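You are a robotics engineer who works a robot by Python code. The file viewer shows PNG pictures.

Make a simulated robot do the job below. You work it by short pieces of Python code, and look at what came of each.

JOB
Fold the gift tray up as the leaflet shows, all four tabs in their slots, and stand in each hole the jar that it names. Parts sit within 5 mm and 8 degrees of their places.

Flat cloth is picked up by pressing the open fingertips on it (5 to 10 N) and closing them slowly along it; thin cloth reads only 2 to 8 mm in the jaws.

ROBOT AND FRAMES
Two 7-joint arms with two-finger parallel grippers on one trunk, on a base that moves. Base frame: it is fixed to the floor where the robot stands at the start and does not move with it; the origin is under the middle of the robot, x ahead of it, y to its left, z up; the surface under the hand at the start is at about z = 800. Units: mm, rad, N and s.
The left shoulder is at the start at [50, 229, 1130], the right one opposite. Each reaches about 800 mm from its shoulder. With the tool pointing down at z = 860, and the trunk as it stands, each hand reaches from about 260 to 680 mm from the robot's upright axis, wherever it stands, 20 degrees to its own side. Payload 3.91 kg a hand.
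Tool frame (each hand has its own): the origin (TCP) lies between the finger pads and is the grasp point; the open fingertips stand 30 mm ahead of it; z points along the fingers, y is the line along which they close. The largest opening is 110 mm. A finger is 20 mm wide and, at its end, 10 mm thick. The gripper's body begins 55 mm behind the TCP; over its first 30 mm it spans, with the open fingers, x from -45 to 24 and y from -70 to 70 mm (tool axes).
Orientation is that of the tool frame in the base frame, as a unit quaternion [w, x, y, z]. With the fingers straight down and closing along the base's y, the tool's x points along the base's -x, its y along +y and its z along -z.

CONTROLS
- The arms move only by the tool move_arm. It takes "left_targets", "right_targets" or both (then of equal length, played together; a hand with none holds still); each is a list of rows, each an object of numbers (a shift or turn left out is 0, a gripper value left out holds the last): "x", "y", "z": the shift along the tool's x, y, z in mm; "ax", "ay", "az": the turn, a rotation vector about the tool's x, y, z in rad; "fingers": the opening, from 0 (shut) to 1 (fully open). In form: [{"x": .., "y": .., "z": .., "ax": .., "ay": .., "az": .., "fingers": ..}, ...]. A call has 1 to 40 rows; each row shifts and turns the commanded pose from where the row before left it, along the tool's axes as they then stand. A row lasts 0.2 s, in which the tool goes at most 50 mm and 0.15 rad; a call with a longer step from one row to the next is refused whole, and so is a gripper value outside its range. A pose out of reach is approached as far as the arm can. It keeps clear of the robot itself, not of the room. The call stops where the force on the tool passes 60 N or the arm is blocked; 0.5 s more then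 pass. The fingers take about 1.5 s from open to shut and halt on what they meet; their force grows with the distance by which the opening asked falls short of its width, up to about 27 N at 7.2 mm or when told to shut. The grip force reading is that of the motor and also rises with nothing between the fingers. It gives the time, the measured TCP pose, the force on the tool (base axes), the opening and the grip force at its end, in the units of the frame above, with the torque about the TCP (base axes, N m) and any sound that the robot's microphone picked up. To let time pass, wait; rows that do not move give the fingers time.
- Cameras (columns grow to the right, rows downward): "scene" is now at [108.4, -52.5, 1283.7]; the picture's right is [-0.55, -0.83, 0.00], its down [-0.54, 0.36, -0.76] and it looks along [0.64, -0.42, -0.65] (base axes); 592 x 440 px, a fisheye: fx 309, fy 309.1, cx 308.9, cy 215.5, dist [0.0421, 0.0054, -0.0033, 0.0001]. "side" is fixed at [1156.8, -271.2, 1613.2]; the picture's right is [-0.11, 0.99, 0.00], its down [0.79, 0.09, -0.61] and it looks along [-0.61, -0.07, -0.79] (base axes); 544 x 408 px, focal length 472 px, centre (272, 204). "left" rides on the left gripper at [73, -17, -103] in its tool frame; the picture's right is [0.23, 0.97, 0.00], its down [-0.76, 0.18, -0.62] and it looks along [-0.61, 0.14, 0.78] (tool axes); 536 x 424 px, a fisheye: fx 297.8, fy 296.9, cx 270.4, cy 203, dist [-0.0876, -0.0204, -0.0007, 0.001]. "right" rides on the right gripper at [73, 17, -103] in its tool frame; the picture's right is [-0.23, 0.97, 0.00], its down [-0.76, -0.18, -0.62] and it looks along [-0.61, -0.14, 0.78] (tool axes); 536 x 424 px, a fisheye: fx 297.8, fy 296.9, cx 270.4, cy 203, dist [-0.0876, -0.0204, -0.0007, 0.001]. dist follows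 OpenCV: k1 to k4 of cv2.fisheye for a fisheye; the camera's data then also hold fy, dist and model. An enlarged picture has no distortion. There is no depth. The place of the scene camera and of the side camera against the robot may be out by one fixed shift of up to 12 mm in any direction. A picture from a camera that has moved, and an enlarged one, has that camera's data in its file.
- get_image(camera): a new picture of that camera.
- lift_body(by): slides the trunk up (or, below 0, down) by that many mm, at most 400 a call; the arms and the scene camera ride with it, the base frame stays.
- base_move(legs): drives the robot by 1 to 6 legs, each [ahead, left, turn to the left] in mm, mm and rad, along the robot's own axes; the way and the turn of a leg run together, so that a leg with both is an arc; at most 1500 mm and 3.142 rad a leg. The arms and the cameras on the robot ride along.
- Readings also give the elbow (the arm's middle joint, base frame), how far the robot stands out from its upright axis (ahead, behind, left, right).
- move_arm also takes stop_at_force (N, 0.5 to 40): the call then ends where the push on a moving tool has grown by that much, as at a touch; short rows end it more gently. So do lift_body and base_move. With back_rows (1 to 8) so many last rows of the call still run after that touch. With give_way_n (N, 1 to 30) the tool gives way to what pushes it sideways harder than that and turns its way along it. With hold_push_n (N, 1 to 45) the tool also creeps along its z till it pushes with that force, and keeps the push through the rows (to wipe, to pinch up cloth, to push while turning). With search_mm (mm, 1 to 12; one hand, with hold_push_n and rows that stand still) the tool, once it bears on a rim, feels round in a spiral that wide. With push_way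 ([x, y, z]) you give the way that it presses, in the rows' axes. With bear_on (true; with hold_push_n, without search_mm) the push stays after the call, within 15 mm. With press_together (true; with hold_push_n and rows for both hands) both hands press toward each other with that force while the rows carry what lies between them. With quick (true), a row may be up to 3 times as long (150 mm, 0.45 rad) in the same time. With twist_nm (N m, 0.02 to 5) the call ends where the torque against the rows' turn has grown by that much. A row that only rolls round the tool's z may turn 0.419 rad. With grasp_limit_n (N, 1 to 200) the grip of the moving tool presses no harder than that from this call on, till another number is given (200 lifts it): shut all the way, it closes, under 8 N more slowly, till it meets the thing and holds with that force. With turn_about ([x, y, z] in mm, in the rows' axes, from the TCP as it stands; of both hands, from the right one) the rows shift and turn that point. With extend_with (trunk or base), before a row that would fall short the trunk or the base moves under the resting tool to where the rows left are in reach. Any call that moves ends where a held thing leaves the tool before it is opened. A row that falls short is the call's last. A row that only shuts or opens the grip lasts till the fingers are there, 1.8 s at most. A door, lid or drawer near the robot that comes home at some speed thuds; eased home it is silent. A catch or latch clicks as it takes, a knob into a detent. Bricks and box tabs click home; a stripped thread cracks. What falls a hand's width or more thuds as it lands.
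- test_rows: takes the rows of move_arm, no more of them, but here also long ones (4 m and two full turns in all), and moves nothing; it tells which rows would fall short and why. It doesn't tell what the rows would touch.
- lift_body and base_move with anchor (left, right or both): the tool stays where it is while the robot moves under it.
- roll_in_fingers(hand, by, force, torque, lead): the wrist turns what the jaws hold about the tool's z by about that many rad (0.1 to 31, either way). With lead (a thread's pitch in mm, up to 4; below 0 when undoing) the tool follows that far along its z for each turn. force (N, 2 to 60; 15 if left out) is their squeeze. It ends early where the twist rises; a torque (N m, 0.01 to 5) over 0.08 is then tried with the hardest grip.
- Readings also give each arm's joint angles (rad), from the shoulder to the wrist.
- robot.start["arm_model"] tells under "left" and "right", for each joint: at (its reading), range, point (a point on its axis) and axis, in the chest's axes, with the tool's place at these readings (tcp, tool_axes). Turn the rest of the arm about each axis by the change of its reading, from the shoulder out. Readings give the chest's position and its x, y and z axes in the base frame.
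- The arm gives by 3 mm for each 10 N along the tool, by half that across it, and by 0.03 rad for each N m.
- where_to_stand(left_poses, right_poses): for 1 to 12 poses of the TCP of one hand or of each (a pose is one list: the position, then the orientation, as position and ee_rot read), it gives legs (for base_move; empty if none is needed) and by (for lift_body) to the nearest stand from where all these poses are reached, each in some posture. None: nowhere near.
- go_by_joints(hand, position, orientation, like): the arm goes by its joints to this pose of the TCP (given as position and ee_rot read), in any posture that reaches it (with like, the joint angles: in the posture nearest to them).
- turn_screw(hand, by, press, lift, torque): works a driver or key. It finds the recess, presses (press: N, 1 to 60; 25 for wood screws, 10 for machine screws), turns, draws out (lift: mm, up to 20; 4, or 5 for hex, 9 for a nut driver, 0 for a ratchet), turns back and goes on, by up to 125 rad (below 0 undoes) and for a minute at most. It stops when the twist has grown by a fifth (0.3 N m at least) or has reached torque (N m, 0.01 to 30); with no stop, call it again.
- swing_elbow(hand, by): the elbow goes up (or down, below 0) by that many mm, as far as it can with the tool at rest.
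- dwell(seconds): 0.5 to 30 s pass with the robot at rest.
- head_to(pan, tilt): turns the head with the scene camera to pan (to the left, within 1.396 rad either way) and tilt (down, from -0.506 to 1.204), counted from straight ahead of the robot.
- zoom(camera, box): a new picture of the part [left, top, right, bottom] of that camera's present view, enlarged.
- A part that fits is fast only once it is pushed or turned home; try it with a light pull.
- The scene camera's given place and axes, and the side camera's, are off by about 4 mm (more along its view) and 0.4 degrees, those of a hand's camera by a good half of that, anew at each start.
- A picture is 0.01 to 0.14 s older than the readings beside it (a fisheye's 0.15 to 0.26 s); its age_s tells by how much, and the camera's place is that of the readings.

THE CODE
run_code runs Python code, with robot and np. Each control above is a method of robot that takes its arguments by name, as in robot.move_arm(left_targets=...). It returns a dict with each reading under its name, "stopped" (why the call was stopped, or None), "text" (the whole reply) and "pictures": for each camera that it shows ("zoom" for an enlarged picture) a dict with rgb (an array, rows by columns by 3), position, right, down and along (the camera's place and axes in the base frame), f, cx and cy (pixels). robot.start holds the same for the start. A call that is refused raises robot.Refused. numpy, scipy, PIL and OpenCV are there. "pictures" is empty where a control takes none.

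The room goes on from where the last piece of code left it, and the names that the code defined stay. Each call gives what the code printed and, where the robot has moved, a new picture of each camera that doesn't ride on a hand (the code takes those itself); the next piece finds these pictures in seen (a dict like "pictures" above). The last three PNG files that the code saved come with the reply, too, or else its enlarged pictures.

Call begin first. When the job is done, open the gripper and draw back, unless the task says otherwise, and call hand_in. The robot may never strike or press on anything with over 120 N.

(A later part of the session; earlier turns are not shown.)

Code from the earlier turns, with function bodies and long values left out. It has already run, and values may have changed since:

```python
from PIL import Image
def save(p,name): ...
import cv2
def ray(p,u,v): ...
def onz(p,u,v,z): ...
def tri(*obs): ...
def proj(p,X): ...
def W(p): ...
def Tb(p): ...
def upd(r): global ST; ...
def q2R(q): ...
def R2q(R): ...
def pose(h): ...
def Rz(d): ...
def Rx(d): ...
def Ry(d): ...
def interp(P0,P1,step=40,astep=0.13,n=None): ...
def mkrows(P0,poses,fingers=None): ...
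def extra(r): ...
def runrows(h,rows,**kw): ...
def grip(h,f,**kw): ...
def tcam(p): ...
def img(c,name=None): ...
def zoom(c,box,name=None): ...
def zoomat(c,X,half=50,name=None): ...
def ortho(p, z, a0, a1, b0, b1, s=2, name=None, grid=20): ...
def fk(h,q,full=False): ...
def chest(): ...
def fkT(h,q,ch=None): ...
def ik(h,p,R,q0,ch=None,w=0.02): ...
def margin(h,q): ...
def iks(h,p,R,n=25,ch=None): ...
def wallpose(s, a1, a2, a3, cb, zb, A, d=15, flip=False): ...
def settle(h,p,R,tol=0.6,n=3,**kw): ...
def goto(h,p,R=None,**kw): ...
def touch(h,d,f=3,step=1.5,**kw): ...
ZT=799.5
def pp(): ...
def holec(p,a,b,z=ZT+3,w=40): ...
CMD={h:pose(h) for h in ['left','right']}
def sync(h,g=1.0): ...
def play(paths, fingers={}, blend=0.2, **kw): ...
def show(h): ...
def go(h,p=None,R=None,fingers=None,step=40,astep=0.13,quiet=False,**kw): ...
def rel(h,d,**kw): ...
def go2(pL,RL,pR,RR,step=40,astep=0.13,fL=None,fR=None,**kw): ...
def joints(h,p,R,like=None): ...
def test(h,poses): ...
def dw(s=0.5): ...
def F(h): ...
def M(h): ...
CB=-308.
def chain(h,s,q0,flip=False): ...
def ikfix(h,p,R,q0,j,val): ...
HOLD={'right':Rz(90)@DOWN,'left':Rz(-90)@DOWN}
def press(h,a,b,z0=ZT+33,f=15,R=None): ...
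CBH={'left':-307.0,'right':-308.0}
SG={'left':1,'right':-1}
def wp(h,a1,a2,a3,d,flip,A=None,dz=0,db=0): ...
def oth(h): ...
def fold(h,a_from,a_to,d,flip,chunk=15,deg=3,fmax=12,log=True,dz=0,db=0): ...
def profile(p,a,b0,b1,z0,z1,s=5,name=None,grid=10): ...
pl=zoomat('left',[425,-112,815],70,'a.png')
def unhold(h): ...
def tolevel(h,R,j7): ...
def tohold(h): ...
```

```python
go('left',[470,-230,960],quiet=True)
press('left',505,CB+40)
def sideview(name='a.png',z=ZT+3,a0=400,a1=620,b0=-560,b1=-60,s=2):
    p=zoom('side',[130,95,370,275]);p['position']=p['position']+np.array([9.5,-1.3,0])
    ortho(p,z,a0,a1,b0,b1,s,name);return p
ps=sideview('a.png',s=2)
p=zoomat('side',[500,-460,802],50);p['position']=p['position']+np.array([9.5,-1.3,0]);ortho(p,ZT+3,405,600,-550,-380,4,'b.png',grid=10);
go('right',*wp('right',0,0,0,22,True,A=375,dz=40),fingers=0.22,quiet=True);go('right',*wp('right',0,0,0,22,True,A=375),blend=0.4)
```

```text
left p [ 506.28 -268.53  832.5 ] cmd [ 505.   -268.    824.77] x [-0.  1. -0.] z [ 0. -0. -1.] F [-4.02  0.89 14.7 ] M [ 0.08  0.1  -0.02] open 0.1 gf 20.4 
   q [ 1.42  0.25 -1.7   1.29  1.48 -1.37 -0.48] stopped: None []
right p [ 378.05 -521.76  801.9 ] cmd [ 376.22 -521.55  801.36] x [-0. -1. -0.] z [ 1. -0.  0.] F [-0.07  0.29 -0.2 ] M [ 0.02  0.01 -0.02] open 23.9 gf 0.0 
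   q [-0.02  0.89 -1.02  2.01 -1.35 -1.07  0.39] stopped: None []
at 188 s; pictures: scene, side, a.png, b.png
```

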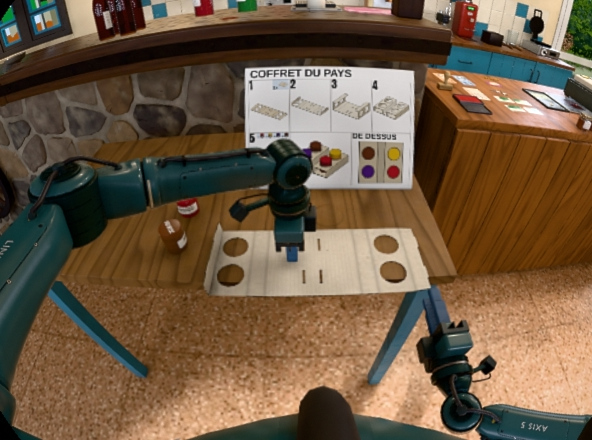

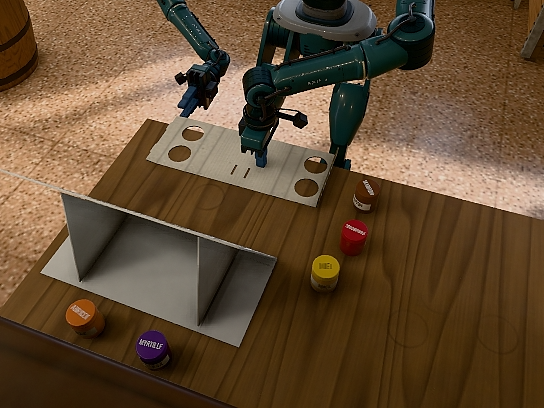

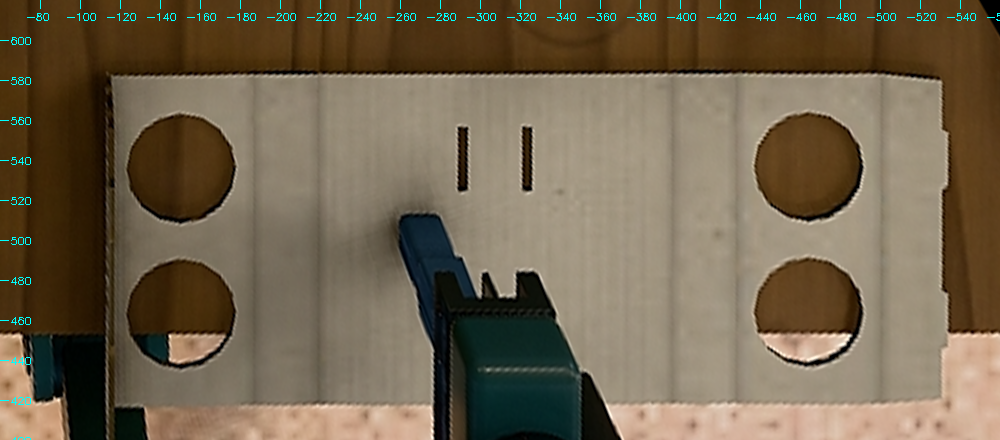

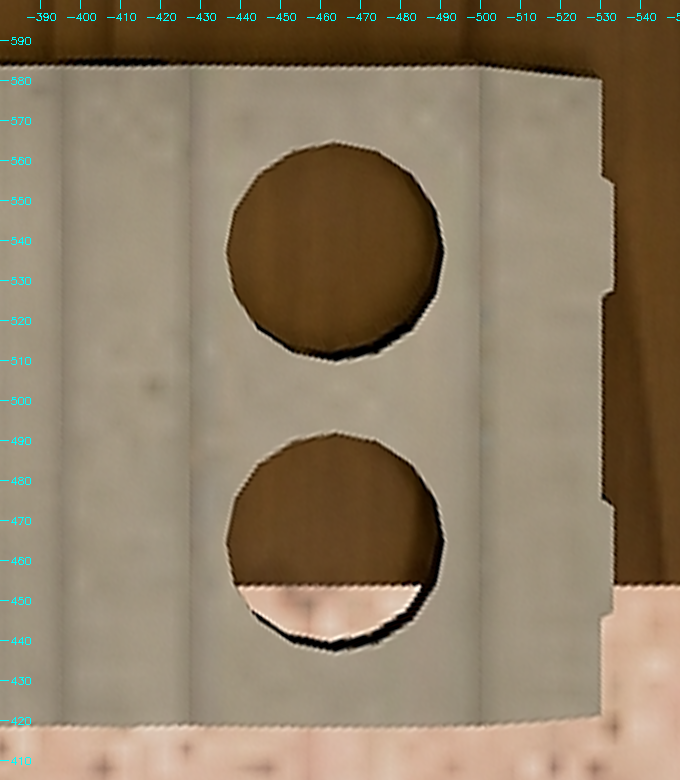

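```python
CBH['right']=-307.8
go('right',*wp('right',0,0,0,22,True),step=5,stop_at_force=4)
grip('right',0);dw();show('right')
pz=zoomat('scene',[440,-505,802],35);
ortho(pz,ZT+3,400,500,-560,-460,7,'a.png',grid=10);
```

```text
right p [ 416.26 -520.3   801.2 ] cmd [ 416.85 -521.02  801.04] x [-0. -1. -0.] z [ 1. -0.  0.] F [ 0.55 -0.59  0.2 ] M [ 0.01  0.02 -0.02] open 23.9 gf 0.1 
   q [ 0.06  0.84 -0.99  1.94 -1.29 -0.99  0.38] stopped: None []
right p [ 416.56 -520.23  801.7 ] cmd [ 416.85 -521.02  801.04] x [-0. -1.  0.] z [ 1. -0.  0.] F [-0.89  0.3  -0.2 ] M [-0.05  0.04  0.03] open 2.1 gf 27.8 
   q [ 0.06  0.84 -0.99  1.94 -1.29 -0.99  0.38] stopped: None []
at 192 s; pictures: scene, side, a.png
```

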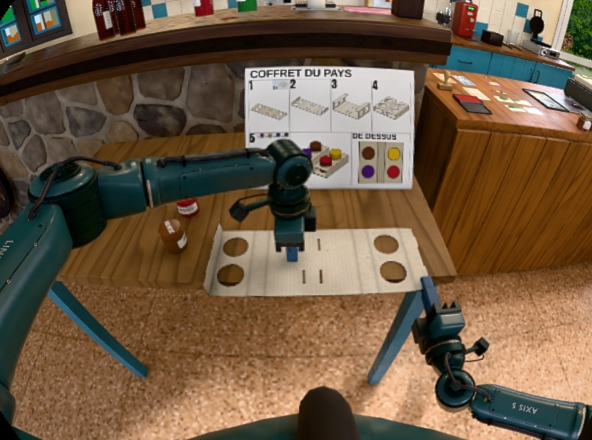

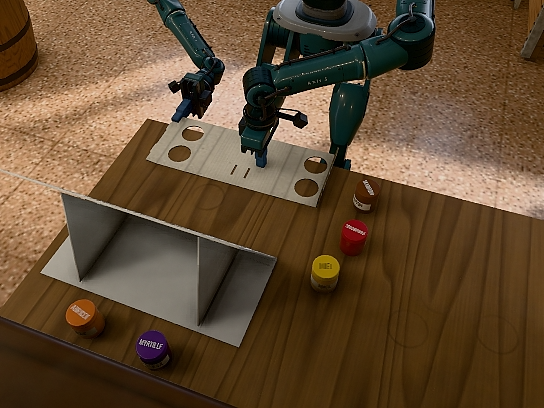

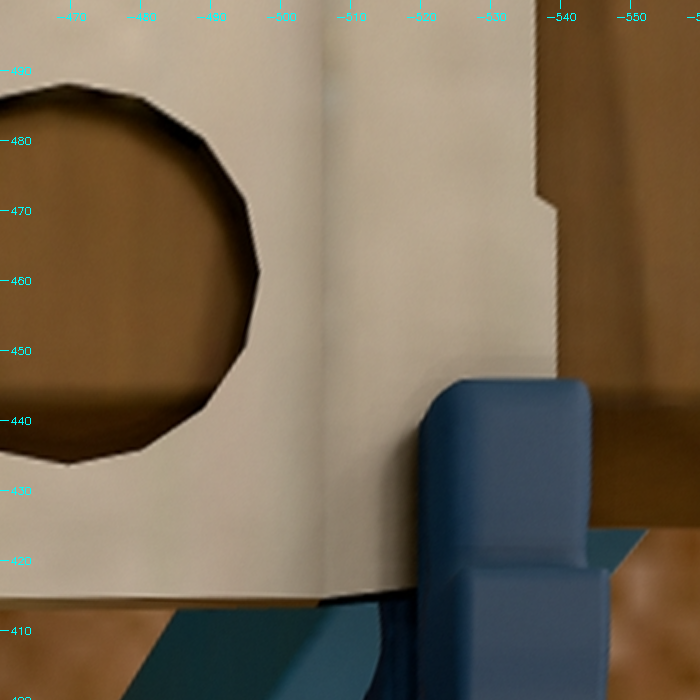

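```python
CBH['right']=-306.0
fold('right',(0,0,0),(125,0,0),23.6,True,chunk=18)
fold('right',(125,0,0),(90,0,0),23.6,True,chunk=18)
grip('right',0.3);dw(1)
rel('right',[-40,0,0],step=10)
pl=zoomat('right',[425,-500,815],70,'a.png')
profile(pl,422,-545,-455,780,860,7,'b.png');
```

```text
[17.86  0.    0.  ] err [-1.78 -0.79 -0.94] F [-0.77  1.05  2.2 ] M [0.21 0.04 0.03] hold [-0.68  0.25 12.7 ] op 2.1  
[35.71  0.    0.  ] err [-2.33 -0.52  0.62] F [-1.55  0.04  4.3 ] M [ 0.21 -0.12  0.02] hold [-1.65  0.02 12.7 ] op 1.9  
[53.57  0.    0.  ] err [-1.85 -0.82  1.71] F [-0.48  0.71  2.8 ] M [ 0.14 -0.21 -0.04] hold [-1.81  0.7  12.5 ] op 1.9  
[71.43  0.    0.  ] err [-0.97 -1.56 -0.47] F [-1.24  0.01  2.5 ] M [ 0.14 -0.28  0.  ] hold [-1.02  0.37 12.6 ] op 2.0  
[89.29  0.    0.  ] err [-0.1  -0.86 -1.  ] F [-1.05  1.8   3.9 ] M [ 0.18 -0.31  0.05] hold [-1.   -0.55 12.3 ] op 2.0  
[107.14   0.     0.  ] err [-0.75 -0.65  0.25] F [ 1.43 -0.38  1.7 ] M [ 0.1  -0.25  0.09] hold [-1.69  0.62 12.7 ] op 2.0  
[125.   0.   0.] err [-0.99 -1.53  0.37] F [-0.07  0.29  4.  ] M [ 0.08 -0.03  0.03] hold [-1.55  0.04 12.1 ] op 2.0  
[107.5   0.    0. ] err [-0.52 -2.18  1.29] F [ 1.47  2.   -0.8 ] M [ 0.07 -0.02  0.12] hold [-0.9  -0.11 12.5 ] op 2.0  
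[90.  0.  0.] err [-0.29 -1.2  -0.5 ] F [2.   3.26 1.9 ] M [0.1  0.24 0.04] hold [-1.98 -1.19 12.8 ] op 2.0  
right p [ 376.04 -498.39  824.8 ] cmd [ 376.81 -497.6   824.64] x [0.01 0.   1.  ] z [ 1.    0.   -0.01] F [-0.34 -0.29 -0.9 ] M [ 0.   -0.01 -0.02] open 32.9 gf 0.0 
   q [ 0.12  0.9  -1.19  2.1  -1.25 -1.17 -1.28] stopped: None []
at 213 s; pictures: scene, side, a.png, b.png
```

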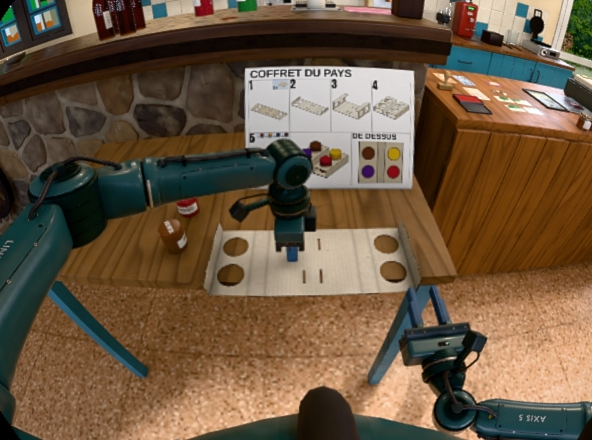

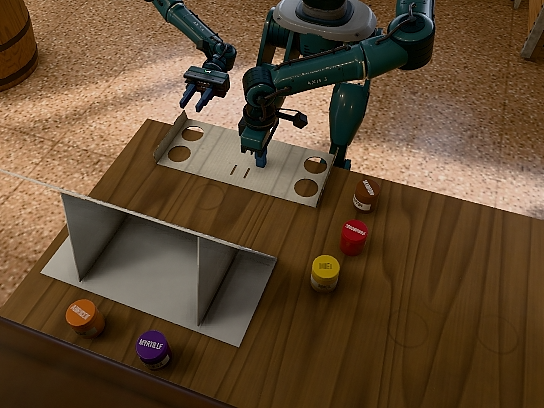

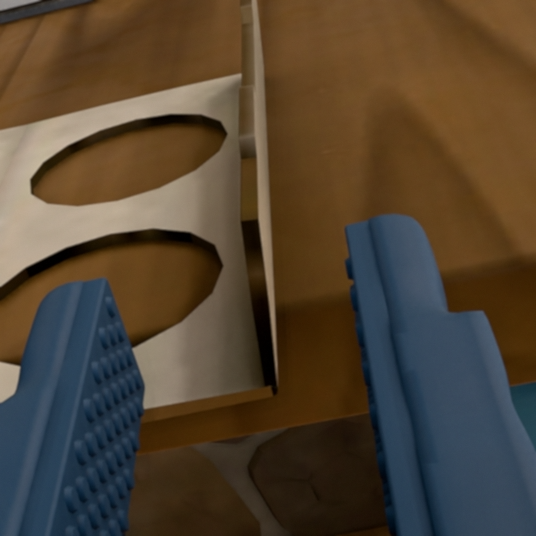

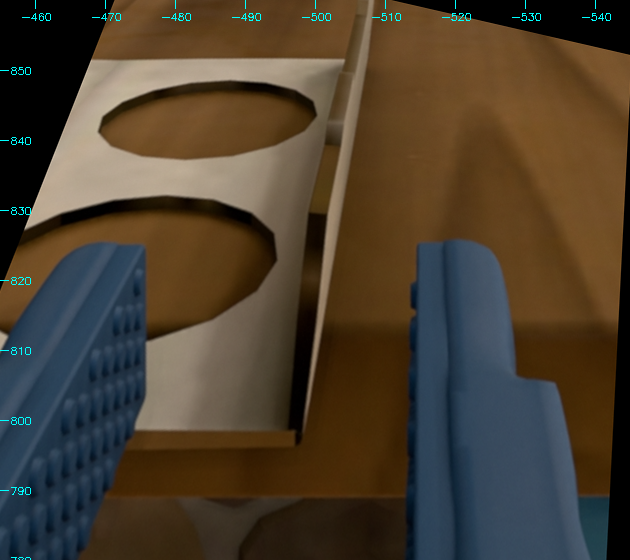

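```python
def flipover(h,a1,d):
    p=wp(h,a1,0,0,d,False,A=372)[0]
    Ps=[(p,wp(h,t,0,0,d,True)[1]) for t in np.linspace(90,a1-180,27)]
    play({h:Ps},{h:0.2});show(h)
rel('right',[-5,0,0],quiet=True)
flipover('right',86,16)
go('right',*wp('right',86,0,0,16,False,A=380),blend=0.3,quiet=True)
go('right',*wp('right',86,0,0,16,False),step=5,stop_at_force=4)
grip('right',0);dw();show('right')
pz=zoomat('scene',[440,-495,815],35,'a.png');
profile(pz,418,-545,-465,780,860,8,'b.png');
print(test('right',[wp('right',90,t,0,16,False) for t in range(0,91,10)]+[wp('right',90,90,t,16,False) for t in range(10,91,10)]))
```

```text
right p [ 370.27 -497.92  818.3 ] cmd [ 371.65 -498.4   817.23] x [-0.    0.08 -1.  ] z [ 1. -0. -0.] F [ 0.09 -0.39  0.2 ] M [ 0.02 -0.01  0.01] open 22.1 gf 0.3 
   q [-0.11  0.81 -0.93  2.08 -1.35 -1.03  1.92] stopped: None []
right p [ 417.31 -499.38  816.5 ] cmd [ 417.06 -498.69  816.87] x [-0.    0.07 -1.  ] z [ 1.   -0.01 -0.  ] F [ 0.24 -0.15 -0.5 ] M [-0.03  0.    0.02] open 22.1 gf 0.1 
   q [ 0.01  0.76 -0.92  1.98 -1.26 -0.96  1.89] stopped: None []
right p [ 416.95 -499.16  816.2 ] cmd [ 417.06 -498.69  816.87] x [ 0.    0.07 -1.  ] z [1. 0. 0.] F [-1.54 -1.71  0.1 ] M [-0.01 -0.03  0.13] open 1.7 gf 27.2 
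   q [ 0.01  0.76 -0.92  1.98 -1.26 -0.95  1.9 ] stopped: None []
every row is in reach
at 224 s; pictures: scene, side, a.png, b.png
```

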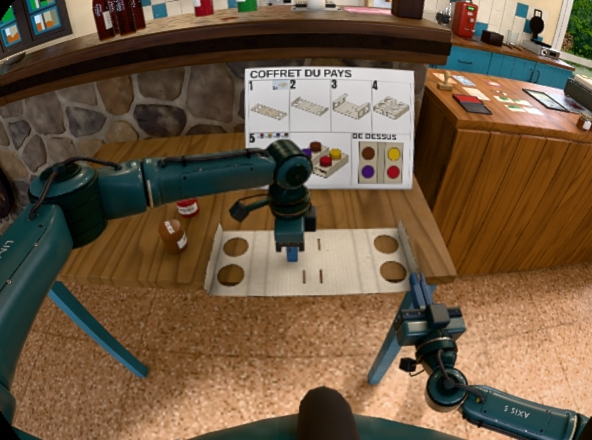

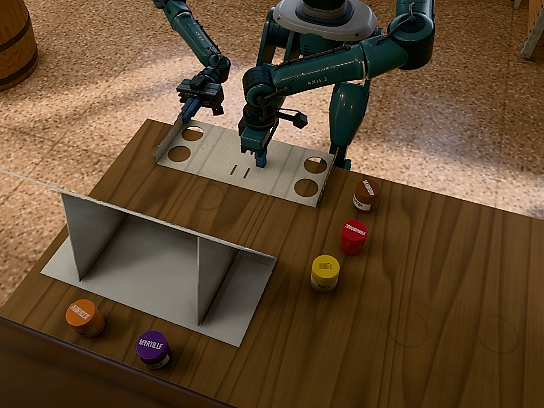

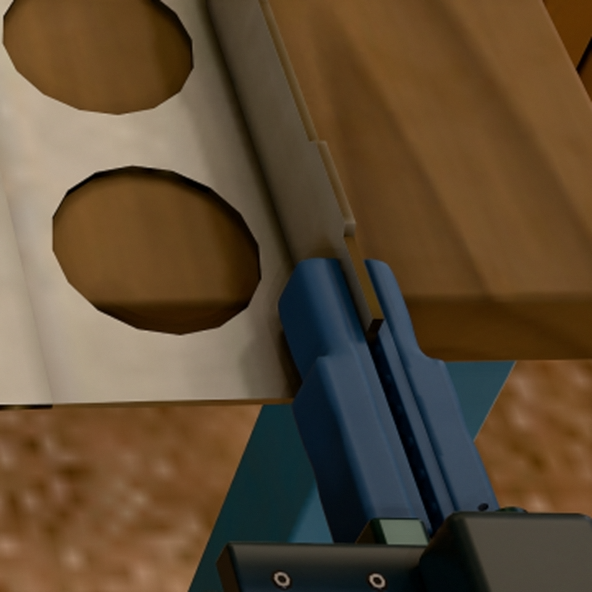

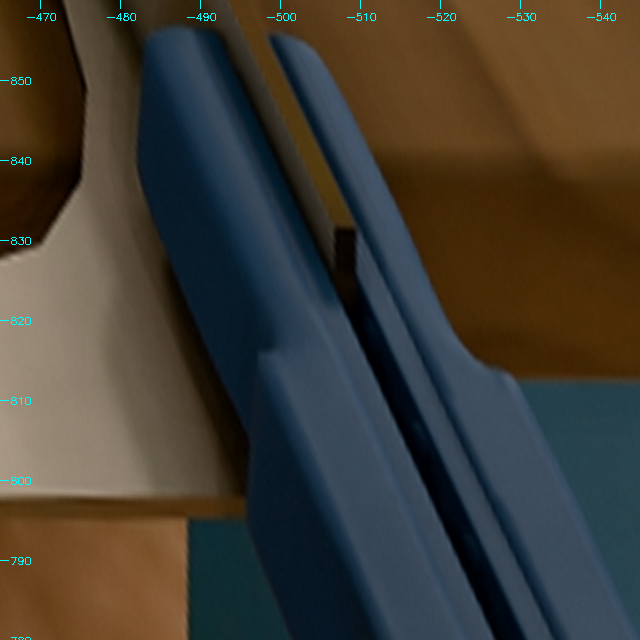

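```python
fold('right',(86,0,0),(90,90,0),16,False,chunk=12,deg=2.5)
pz=zoomat('scene',[440,-420,830],60,'a.png');
profile(pz,416,-500,-350,780,900,5,'b.png');
```

```text
[86.5  11.25  0.  ] err [-1.01 -1.31 -1.54] F [1.66 0.81 0.8 ] M [ 0.03 -0.   -0.03] hold [-1.03 -0.86 13.  ] op 1.7  
[87.  22.5  0. ] err [-1.77 -1.97 -1.12] F [-2.3  -4.56  0.4 ] M [-0.07  0.    0.04] hold [-0.33  0.54 12.5 ] op 1.7  
[87.5  33.75  0.  ] err [-1.15 -4.72  0.59] F [-1.97 -5.92  2.8 ] M [-0.06  0.11 -0.1 ] hold [-0.02  0.51 12.7 ] op 1.7  
[88. 45.  0.] err [-1.56 -5.13  2.3 ] F [-3.82 -9.35  5.6 ] M [-0.17  0.11 -0.12] hold [ 0.68  2.73 12.5 ] op 2.0  
[88.5  56.25  0.  ] err [-2.36 -4.97  3.65] F [-3.18 -8.58  7.9 ] M [-0.1   0.03 -0.13] hold [ 2.22  4.03 12.6 ] op 2.0  
HALT
at 232 s; pictures: scene, side, a.png, b.png
```

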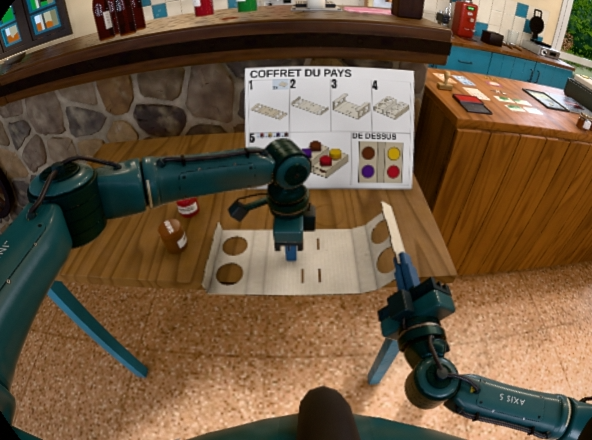

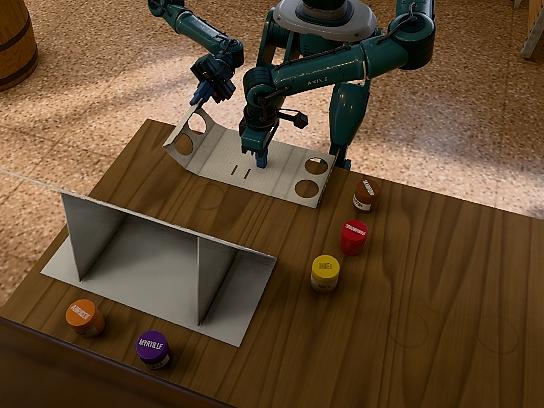

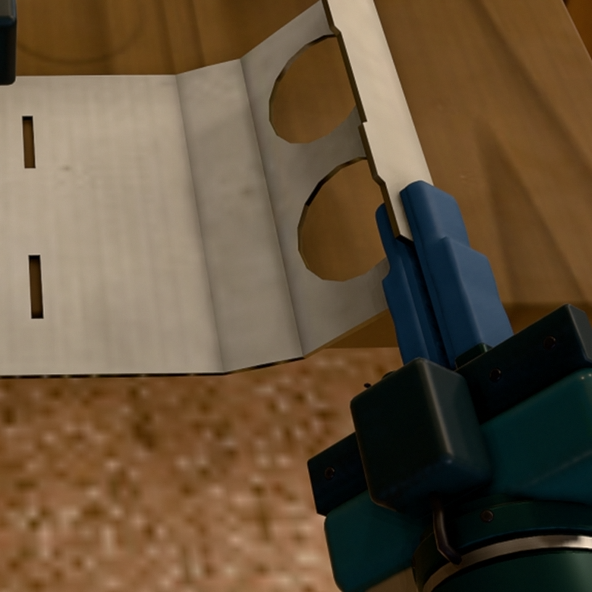

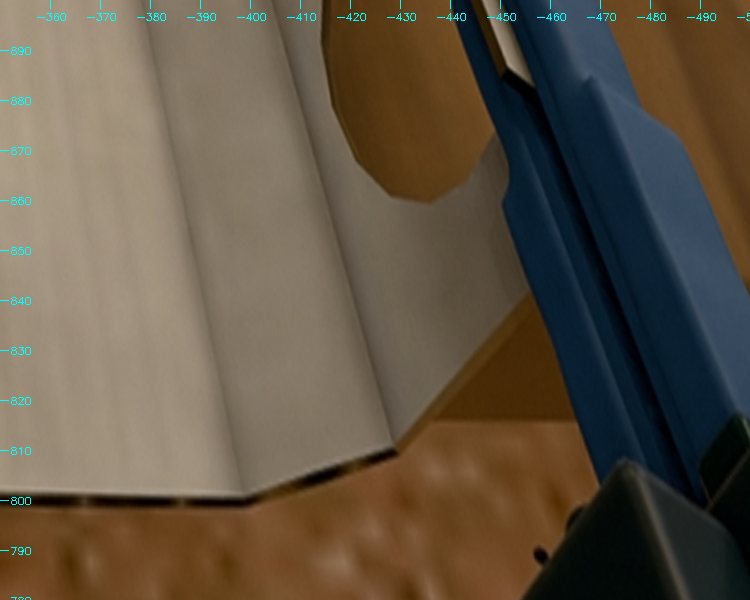

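```python
fold('right',(88.5,56.25,0),(90,90,0),16,False,chunk=8,deg=2,fmax=20)
pz=zoomat('scene',[440,-420,830],60,'a.png');
profile(pz,416,-500,-350,780,900,5,'b.png');
```

```text
[88.8 63.   0. ] err [-1.17 -3.24  1.15] F [-0.7 -4.8  4.6] M [-0.09  0.13 -0.22] hold [ 0.77  4.09 13.2 ] op 1.7  
[89.1  69.75  0.  ] err [-1.95 -2.11  2.56] F [-2.07 -3.38  4.4 ] M [-0.09  0.13 -0.16] hold [ 2.02  3.57 12.2 ] op 1.7  
[89.4 76.5  0. ] err [-1.94 -1.42  1.68] F [-1.52 -2.22  4.1 ] M [-0.04 -0.06 -0.23] hold [ 0.7   2.64 12.6 ] op 1.7  
[89.7  83.25  0.  ] err [-0.94 -1.83  1.13] F [-0.07 -2.69  4.2 ] M [-0.05  0.09 -0.24] hold [ 0.71  3.46 13.3 ] op 1.7  
[90. 90.  0.] err [-0.92 -0.6   2.  ] F [ 0.99 -0.69  3.5 ] M [-0.04  0.08 -0.28] hold [ 0.59  3.54 13.6 ] op 1.7
at 240 s; pictures: scene, side, a.png, b.png
```

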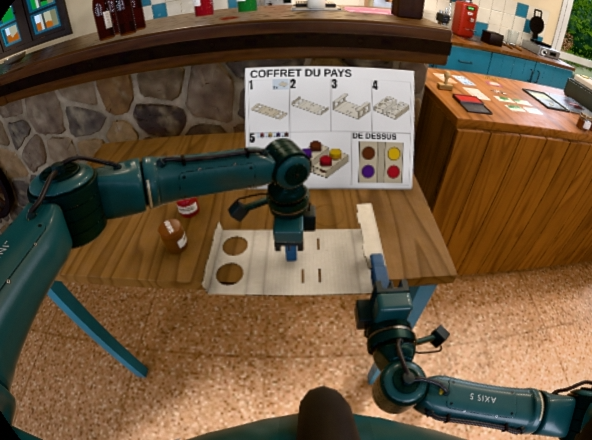

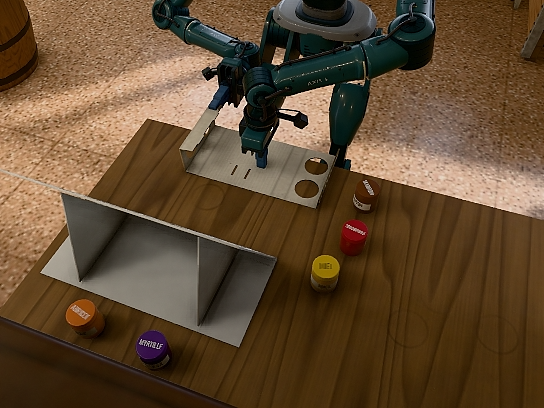

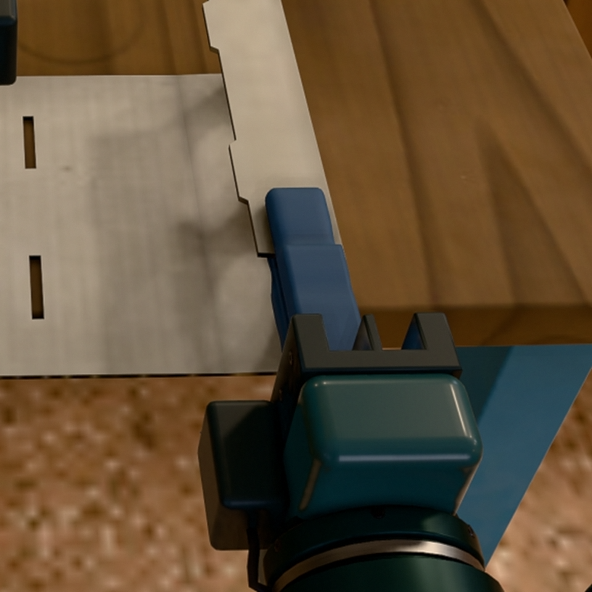

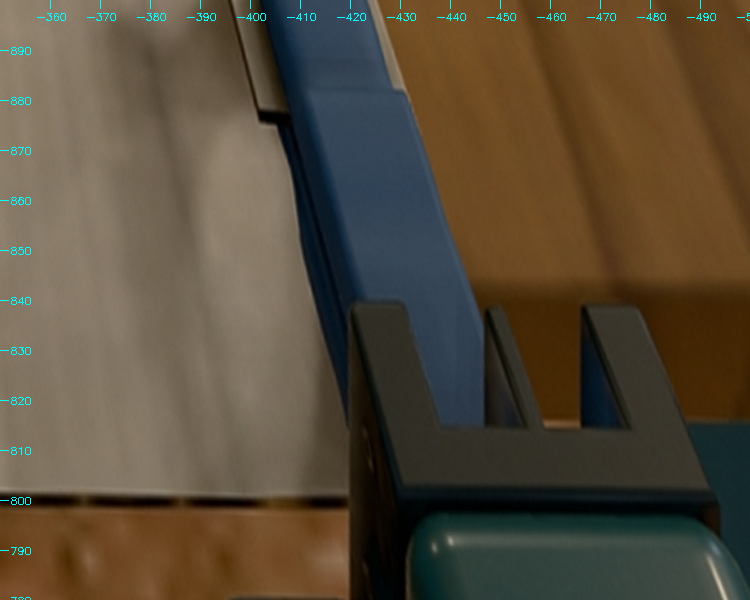

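```python
CBH['right']=-305
fold('right',(90,90,0),(86,58,0),16,False,chunk=12,deg=2.5,fmax=15)
grip('right',0.2);dw(1);show('right')
rel('right',[-42,0,0],step=10)
pz=zoomat('scene',[440,-420,830],60,'a.png');
profile(pz,416,-500,-350,780,900,5,'b.png');
```

```text
[88.67 79.33  0.  ] err [-1.97 -2.02 -1.09] F [1.19 0.18 2.9 ] M [-0.06  0.08 -0.23] hold [ 0.25  3.66 13.3 ] op 1.7  
[87.33 68.67  0.  ] err [-0.31  0.2   0.51] F [-1.19 -0.18  2.  ] M [-0.02  0.06 -0.03] hold [ 0.69  3.97 12.9 ] op 1.7  
[86. 58.  0.] err [-0.92 -1.69 -0.91] F [-0.47 -0.63  0.8 ] M [ 0.01  0.05 -0.01] hold [ 0.85  2.47 13.3 ] op 1.7  
right p [ 416.47 -451.35  869.8 ] cmd [ 417.   -449.75  871.21] x [ 0.   -0.81 -0.59] z [ 1. -0.  0.] F [ 0.56 -0.17 -0.1 ] M [-0.03 -0.03  0.03] open 21.7 gf 0.0 
   q [ 0.18  0.72 -1.07  2.13 -1.1  -1.12  0.65] stopped: None []
right p [ 374.15 -451.12  871.1 ] cmd [ 374.83 -450.02  871.19] x [ 0.   -0.81 -0.59] z [ 1. -0.  0.] F [-0.17  0.27 -0.2 ] M [-0.02  0.01 -0.01] open 21.7 gf 0.1 
   q [ 0.08  0.75 -1.1   2.22 -1.19 -1.18  0.65] stopped: None []
at 248 s; pictures: scene, side, a.png, b.png
```

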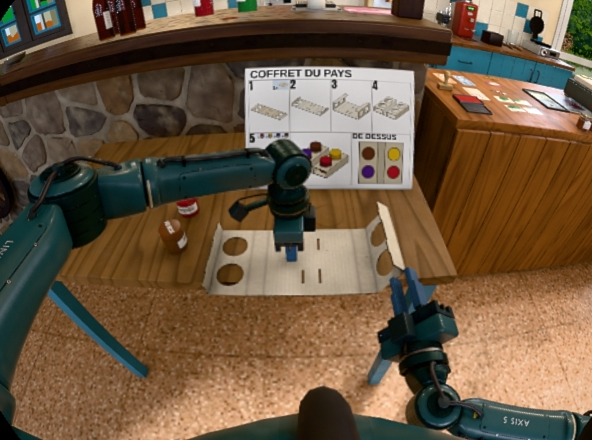

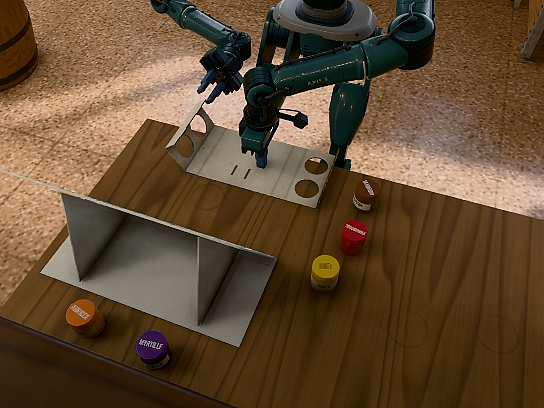

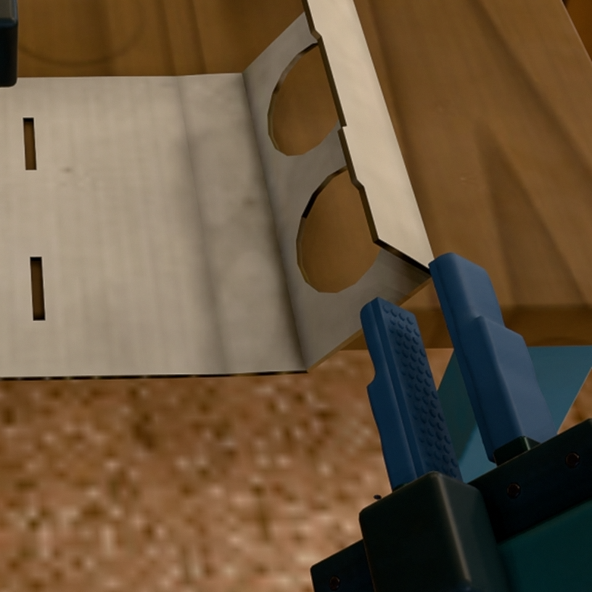

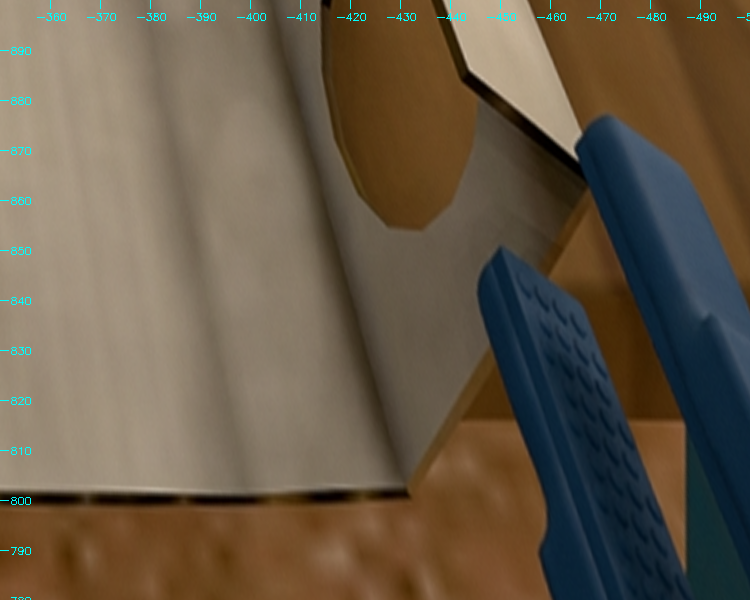

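```python
unhold('left')
tohold('right')
tolevel('left',wp('left',85,0,0,16,False)[1],1.8)
go('right',[480,-380,1000],quiet=True);go('right',[505,-343,960],quiet=True)
press('right',505,-343,f=26)
ps=sideview('a.png',s=2)
```

```text
left p [385.09 -74.77 999.9 ] cmd [385.04 -76.11 999.96] x [-0.  1. -0.] z [ 0. -0. -1.] F [ 0.34 -0.12  0.7 ] M [0.02 0.01 0.  ] open 0.1 gf 20.4 
   q [ 1.7   1.02 -1.51  2.09  1.71 -1.68 -0.46] stopped: None []
right p [ 400.93 -507.42  999.4 ] cmd [ 400. -507. 1000.] x [ 0. -1.  0.] z [-0. -0. -1.] F [-1.26 -0.3  -0.4 ] M [ 0.02 -0.01  0.01] open 0.1 gf 21.5 
   q [ 1.75  0.89 -1.58  1.98  1.73 -1.66 -0.51] stopped: None []
left p [384.73 -67.24 930.8 ] cmd [385. -67. 930.] x [-0.   -0.09 -1.  ] z [ 1. -0. -0.] F [-0.47 -0.63 -0.1 ] M [-0.03 -0.02 -0.03] open 0.1 gf 20.1 
   q [ 0.23  1.17 -1.12  2.45 -0.98 -1.27  1.82] stopped: None []
right p [ 505.76 -343.93  833.  ] cmd [ 505.   -343.    820.41] x [ 0. -1. -0.] z [ 0.  0. -1.] F [-4.45 -4.15 24.7 ] M [-0.13  0.12 -0.01] open 0.1 gf 21.5 
   q [ 1.42  0.24 -1.7   1.28  1.48 -1.37 -0.54] stopped: None []
at 273 s; pictures: scene, side, a.png
```

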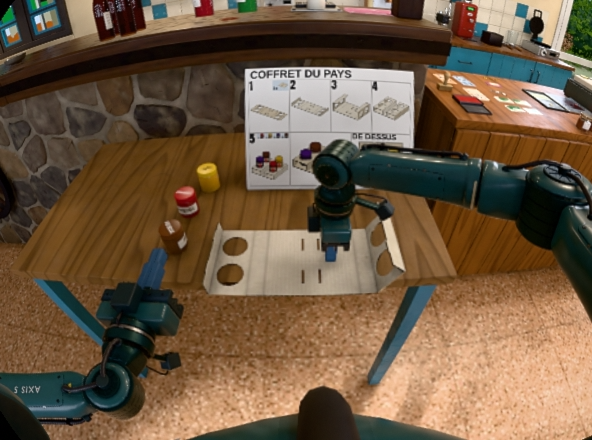

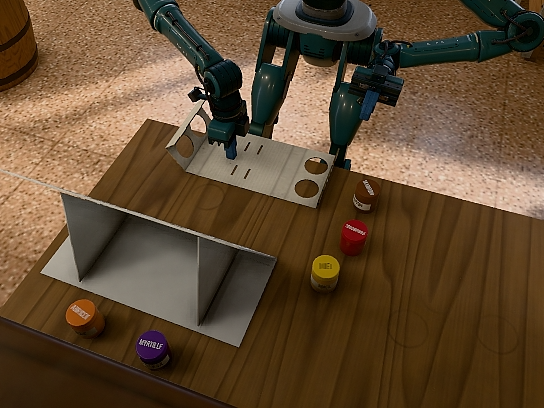

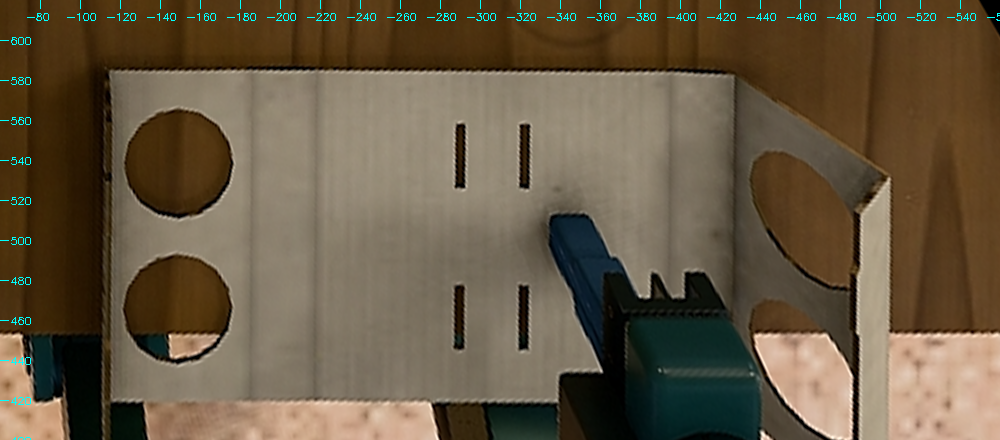

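```python
CBH['left']=-305.1
go('left',*wp('left',85,0,0,16,False,A=375,dz=50),fingers=0.2,quiet=True)
go('left',*wp('left',85,0,0,16,False,A=375,dz=10),quiet=True,blend=0.4)
go('left',*wp('left',85,0,0,16,False,A=380),quiet=True,blend=0.3)
go('left',*wp('left',85,0,0,16,False,A=418),step=5,stop_at_force=4)
AG=418.
grip('left',0);dw();show('left')
pz=zoomat('scene',[440,-115,815],35,'a.png');
fold('left',(85,0,0),(88,32,26),16,False,chunk=15,deg=2.5,fmax=16)
fold('left',(88,32,26),(90,62,14),16,False,chunk=15,deg=2.5,fmax=16)
fold('left',(90,62,14),(90,90,0),16,False,chunk=15,deg=2.5,fmax=16)
pz=zoomat('scene',[440,-200,830],60,'b.png');
```

```text
left p [ 416.95 -112.37  815.4 ] cmd [ 417.79 -112.32  816.63] x [ 0.   -0.09 -1.  ] z [1.   0.01 0.  ] F [-0.39  0.32 -0.3 ] M [ 0.   -0.01  0.05] open 22.0 gf 0.0 
   q [ 0.2   0.81 -1.18  1.99 -1.19 -1.18  1.94] stopped: None []
left p [ 418.08 -111.07  816.4 ] cmd [ 417.79 -112.32  816.63] x [ 0.01 -0.08 -1.  ] z [1.   0.   0.01] F [ 0.12  2.08 -0.5 ] M [ 0.05  0.   -0.05] open 2.4 gf 26.7 
   q [ 0.2   0.82 -1.18  1.99 -1.2  -1.18  1.95] stopped: None []
[85.6  6.4  5.2] err [-0.83  1.9   0.41] F [-1.42  3.36  0.7 ] M [ 0.02 -0.21 -0.08] hold [-3.12 -3.73 23.7 ] op 2.4  
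[86.2 12.8 10.4] err [-0.23  1.44  0.69] F [-1.31  5.45  1.4 ] M [ 0.06 -0.18 -0.08] hold [-3.09 -3.83 23.6 ] op 2.4  
[86.8 19.2 15.6] err [-1.51  2.52  2.45] F [-2.19  4.41  2.9 ] M [ 0.05 -0.14 -0.08] hold [-2.67 -3.01 21.9 ] op 2.0  
[87.4 25.6 20.8] err [-0.81  2.35  1.57] F [-0.24  5.29  4.2 ] M [ 0.03 -0.03 -0.02] hold [-0.31 -1.72 23.2 ] op 2.0  
[88. 32. 26.] err [-0.71  2.15  4.22] F [-2.37  6.43  6.5 ] M [0.11 0.03 0.14] hold [-1.16 -2.03 23.1 ] op 2.0  
[88.67 42.   22.  ] err [-0.68  3.93  5.12] F [-5.69  8.71 12.1 ] M [0.16 0.11 0.1 ] hold [-0.37 -2.76 21.6 ] op 2.0  
[89.33 52.   18.  ] err [0.1  1.56 3.69] F [-3.19  4.27  6.6 ] M [ 0.1   0.02 -0.04] hold [-0.23 -3.35 22.7 ] op 2.1  
[90. 62. 14.] err [-0.78  2.09  3.02] F [-3.88  2.87  5.8 ] M [ 0.08 -0.01 -0.01] hold [-0.87 -2.37 22.4 ] op 2.1  
[90.   71.33  9.33] err [0.05 0.23 3.76] F [-1.53  2.51  5.2 ] M [ 0.05 -0.05 -0.03] hold [-1.02 -3.02 21.9 ] op 2.1  
[90.   80.67  4.67] err [-0.18 -0.05  3.03] F [-2.14  2.06  4.2 ] M [ 0.06 -0.05  0.02] hold [-0.56 -2.81 22.2 ] op 2.1  
[90. 90.  0.] err [-0.44  0.84  3.8 ] F [-0.7   0.76  3.1 ] M [ 0.05 -0.1   0.03] hold [-1.02 -2.2  22.7 ] op 2.1
at 300 s; pictures: scene, side, a.png, b.png
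```

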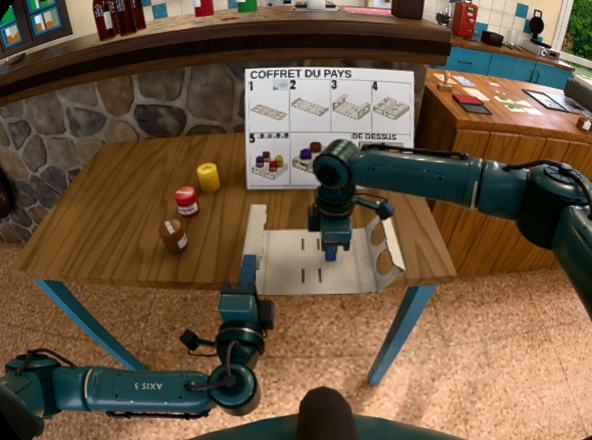

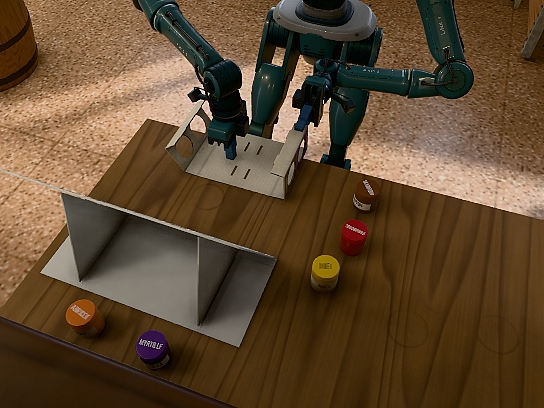

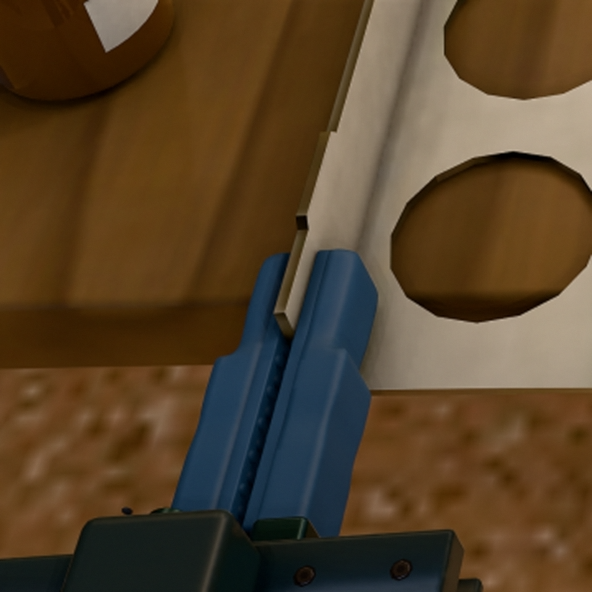

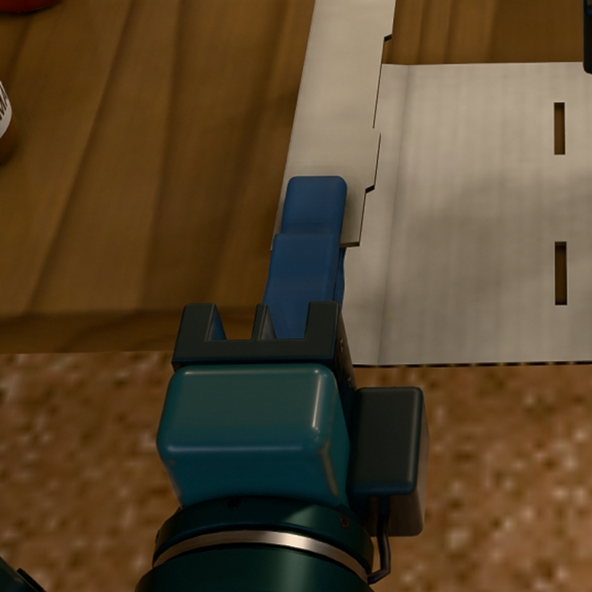

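```python
fold('left',(90,90,0),(90,90,82),16,False,chunk=12,deg=2.5,fmax=16)
pz=zoomat('scene',[470,-290,810],40,'a.png');
pl=zoomat('left',[470,-290,805],70,'b.png');
p=zoomat('side',[520,-290,805],40,'c.png');
```

```text
[90.   90.   11.71] err [ 0.5  -0.19  1.94] F [ 1.31 -0.3   2.9 ] M [-0.03 -0.11 -0.01] hold [-0.55 -1.57 23.1 ] op 2.1  
[90.   90.   23.43] err [2.17 1.78 1.85] F [-2.15 -1.34  1.  ] M [-0.01 -0.15  0.  ] hold [-0.67 -1.09 23.2 ] op 2.1  
[90.   90.   35.14] err [ 0.03  1.94 -0.64] F [0.3  0.89 0.2 ] M [0.01 0.04 0.01] hold [-0.7  -1.81 23.5 ] op 1.9  
[90.   90.   46.86] err [1.38 1.36 2.2 ] F [ 0.52  0.84 -0.6 ] M [0.02 0.12 0.02] hold [-1.04 -2.1  22.9 ] op 1.9  
[90.   90.   58.57] err [-0.61  2.68  0.86] F [ 0.77 -0.23  1.6 ] M [-0.    0.13  0.01] hold [-0.76 -1.11 23.  ] op 1.9  
[90.   90.   70.29] err [-1.02  2.08  1.75] F [ 0.44  0.31 -0.4 ] M [ 0.01  0.1  -0.03] hold [-0.23 -1.19 22.4 ] op 1.9  
[90. 90. 82.] err [0.38 2.92 0.68] F [0.47 0.63 0.5 ] M [-0.    0.09 -0.04] hold [-1.56 -1.2  22.9 ] op 1.9
at 312 s; pictures: scene, side, a.png, b.png, c.png
```

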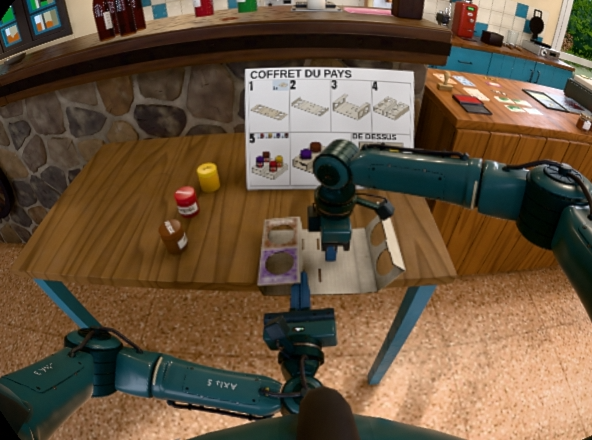

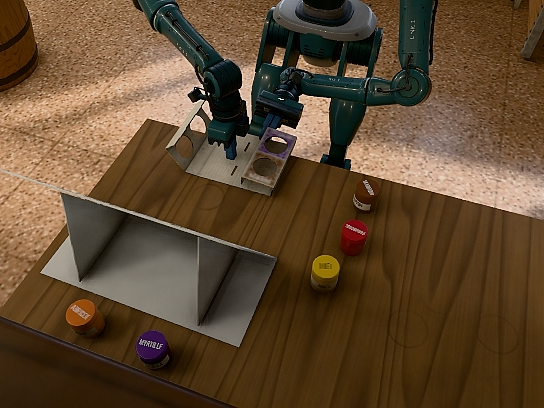

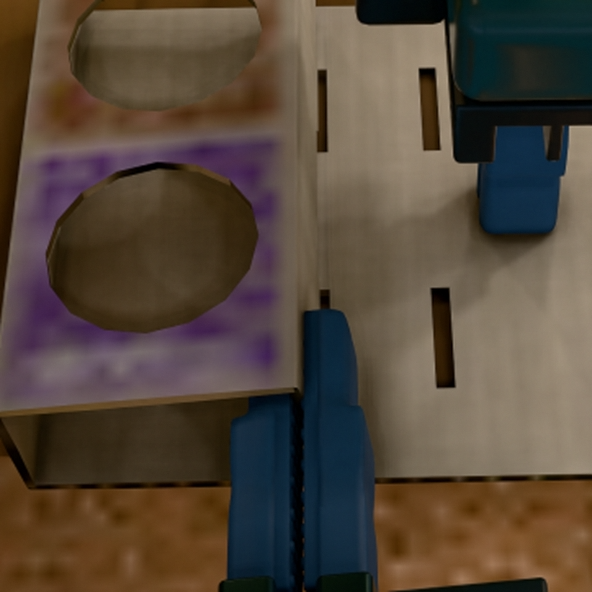

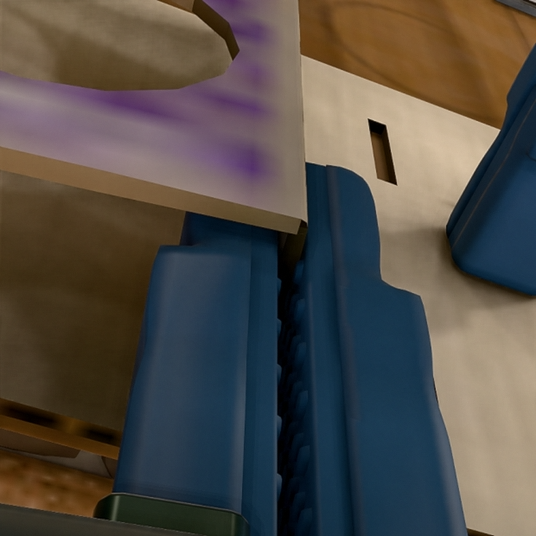

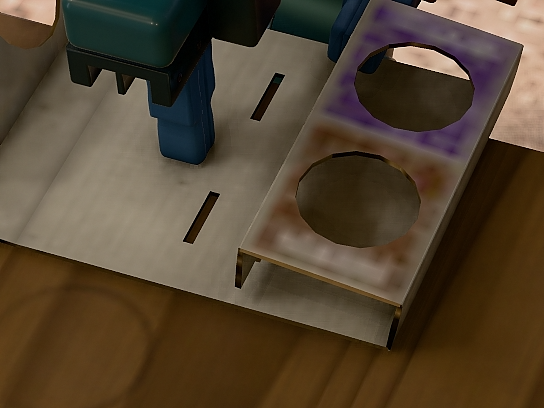

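```python
fold('left',(90,90,82),(90,90,86.5),16,False,chunk=12,deg=1,fmax=16,db=-1.2)
pz=zoomat('scene',[500,-290,805],28,'a.png');
p=zoomat('side',[550,-290,805],25,'c.png');
```

```text
[90.  90.  86.5] err [0.64 2.29 1.15] F [-1.98  0.55  0.6 ] M [ 0.01  0.06 -0.01] hold [-1.53 -2.63 22.8 ] op 1.9
at 313 s; pictures: scene, side, a.png, c.png
```

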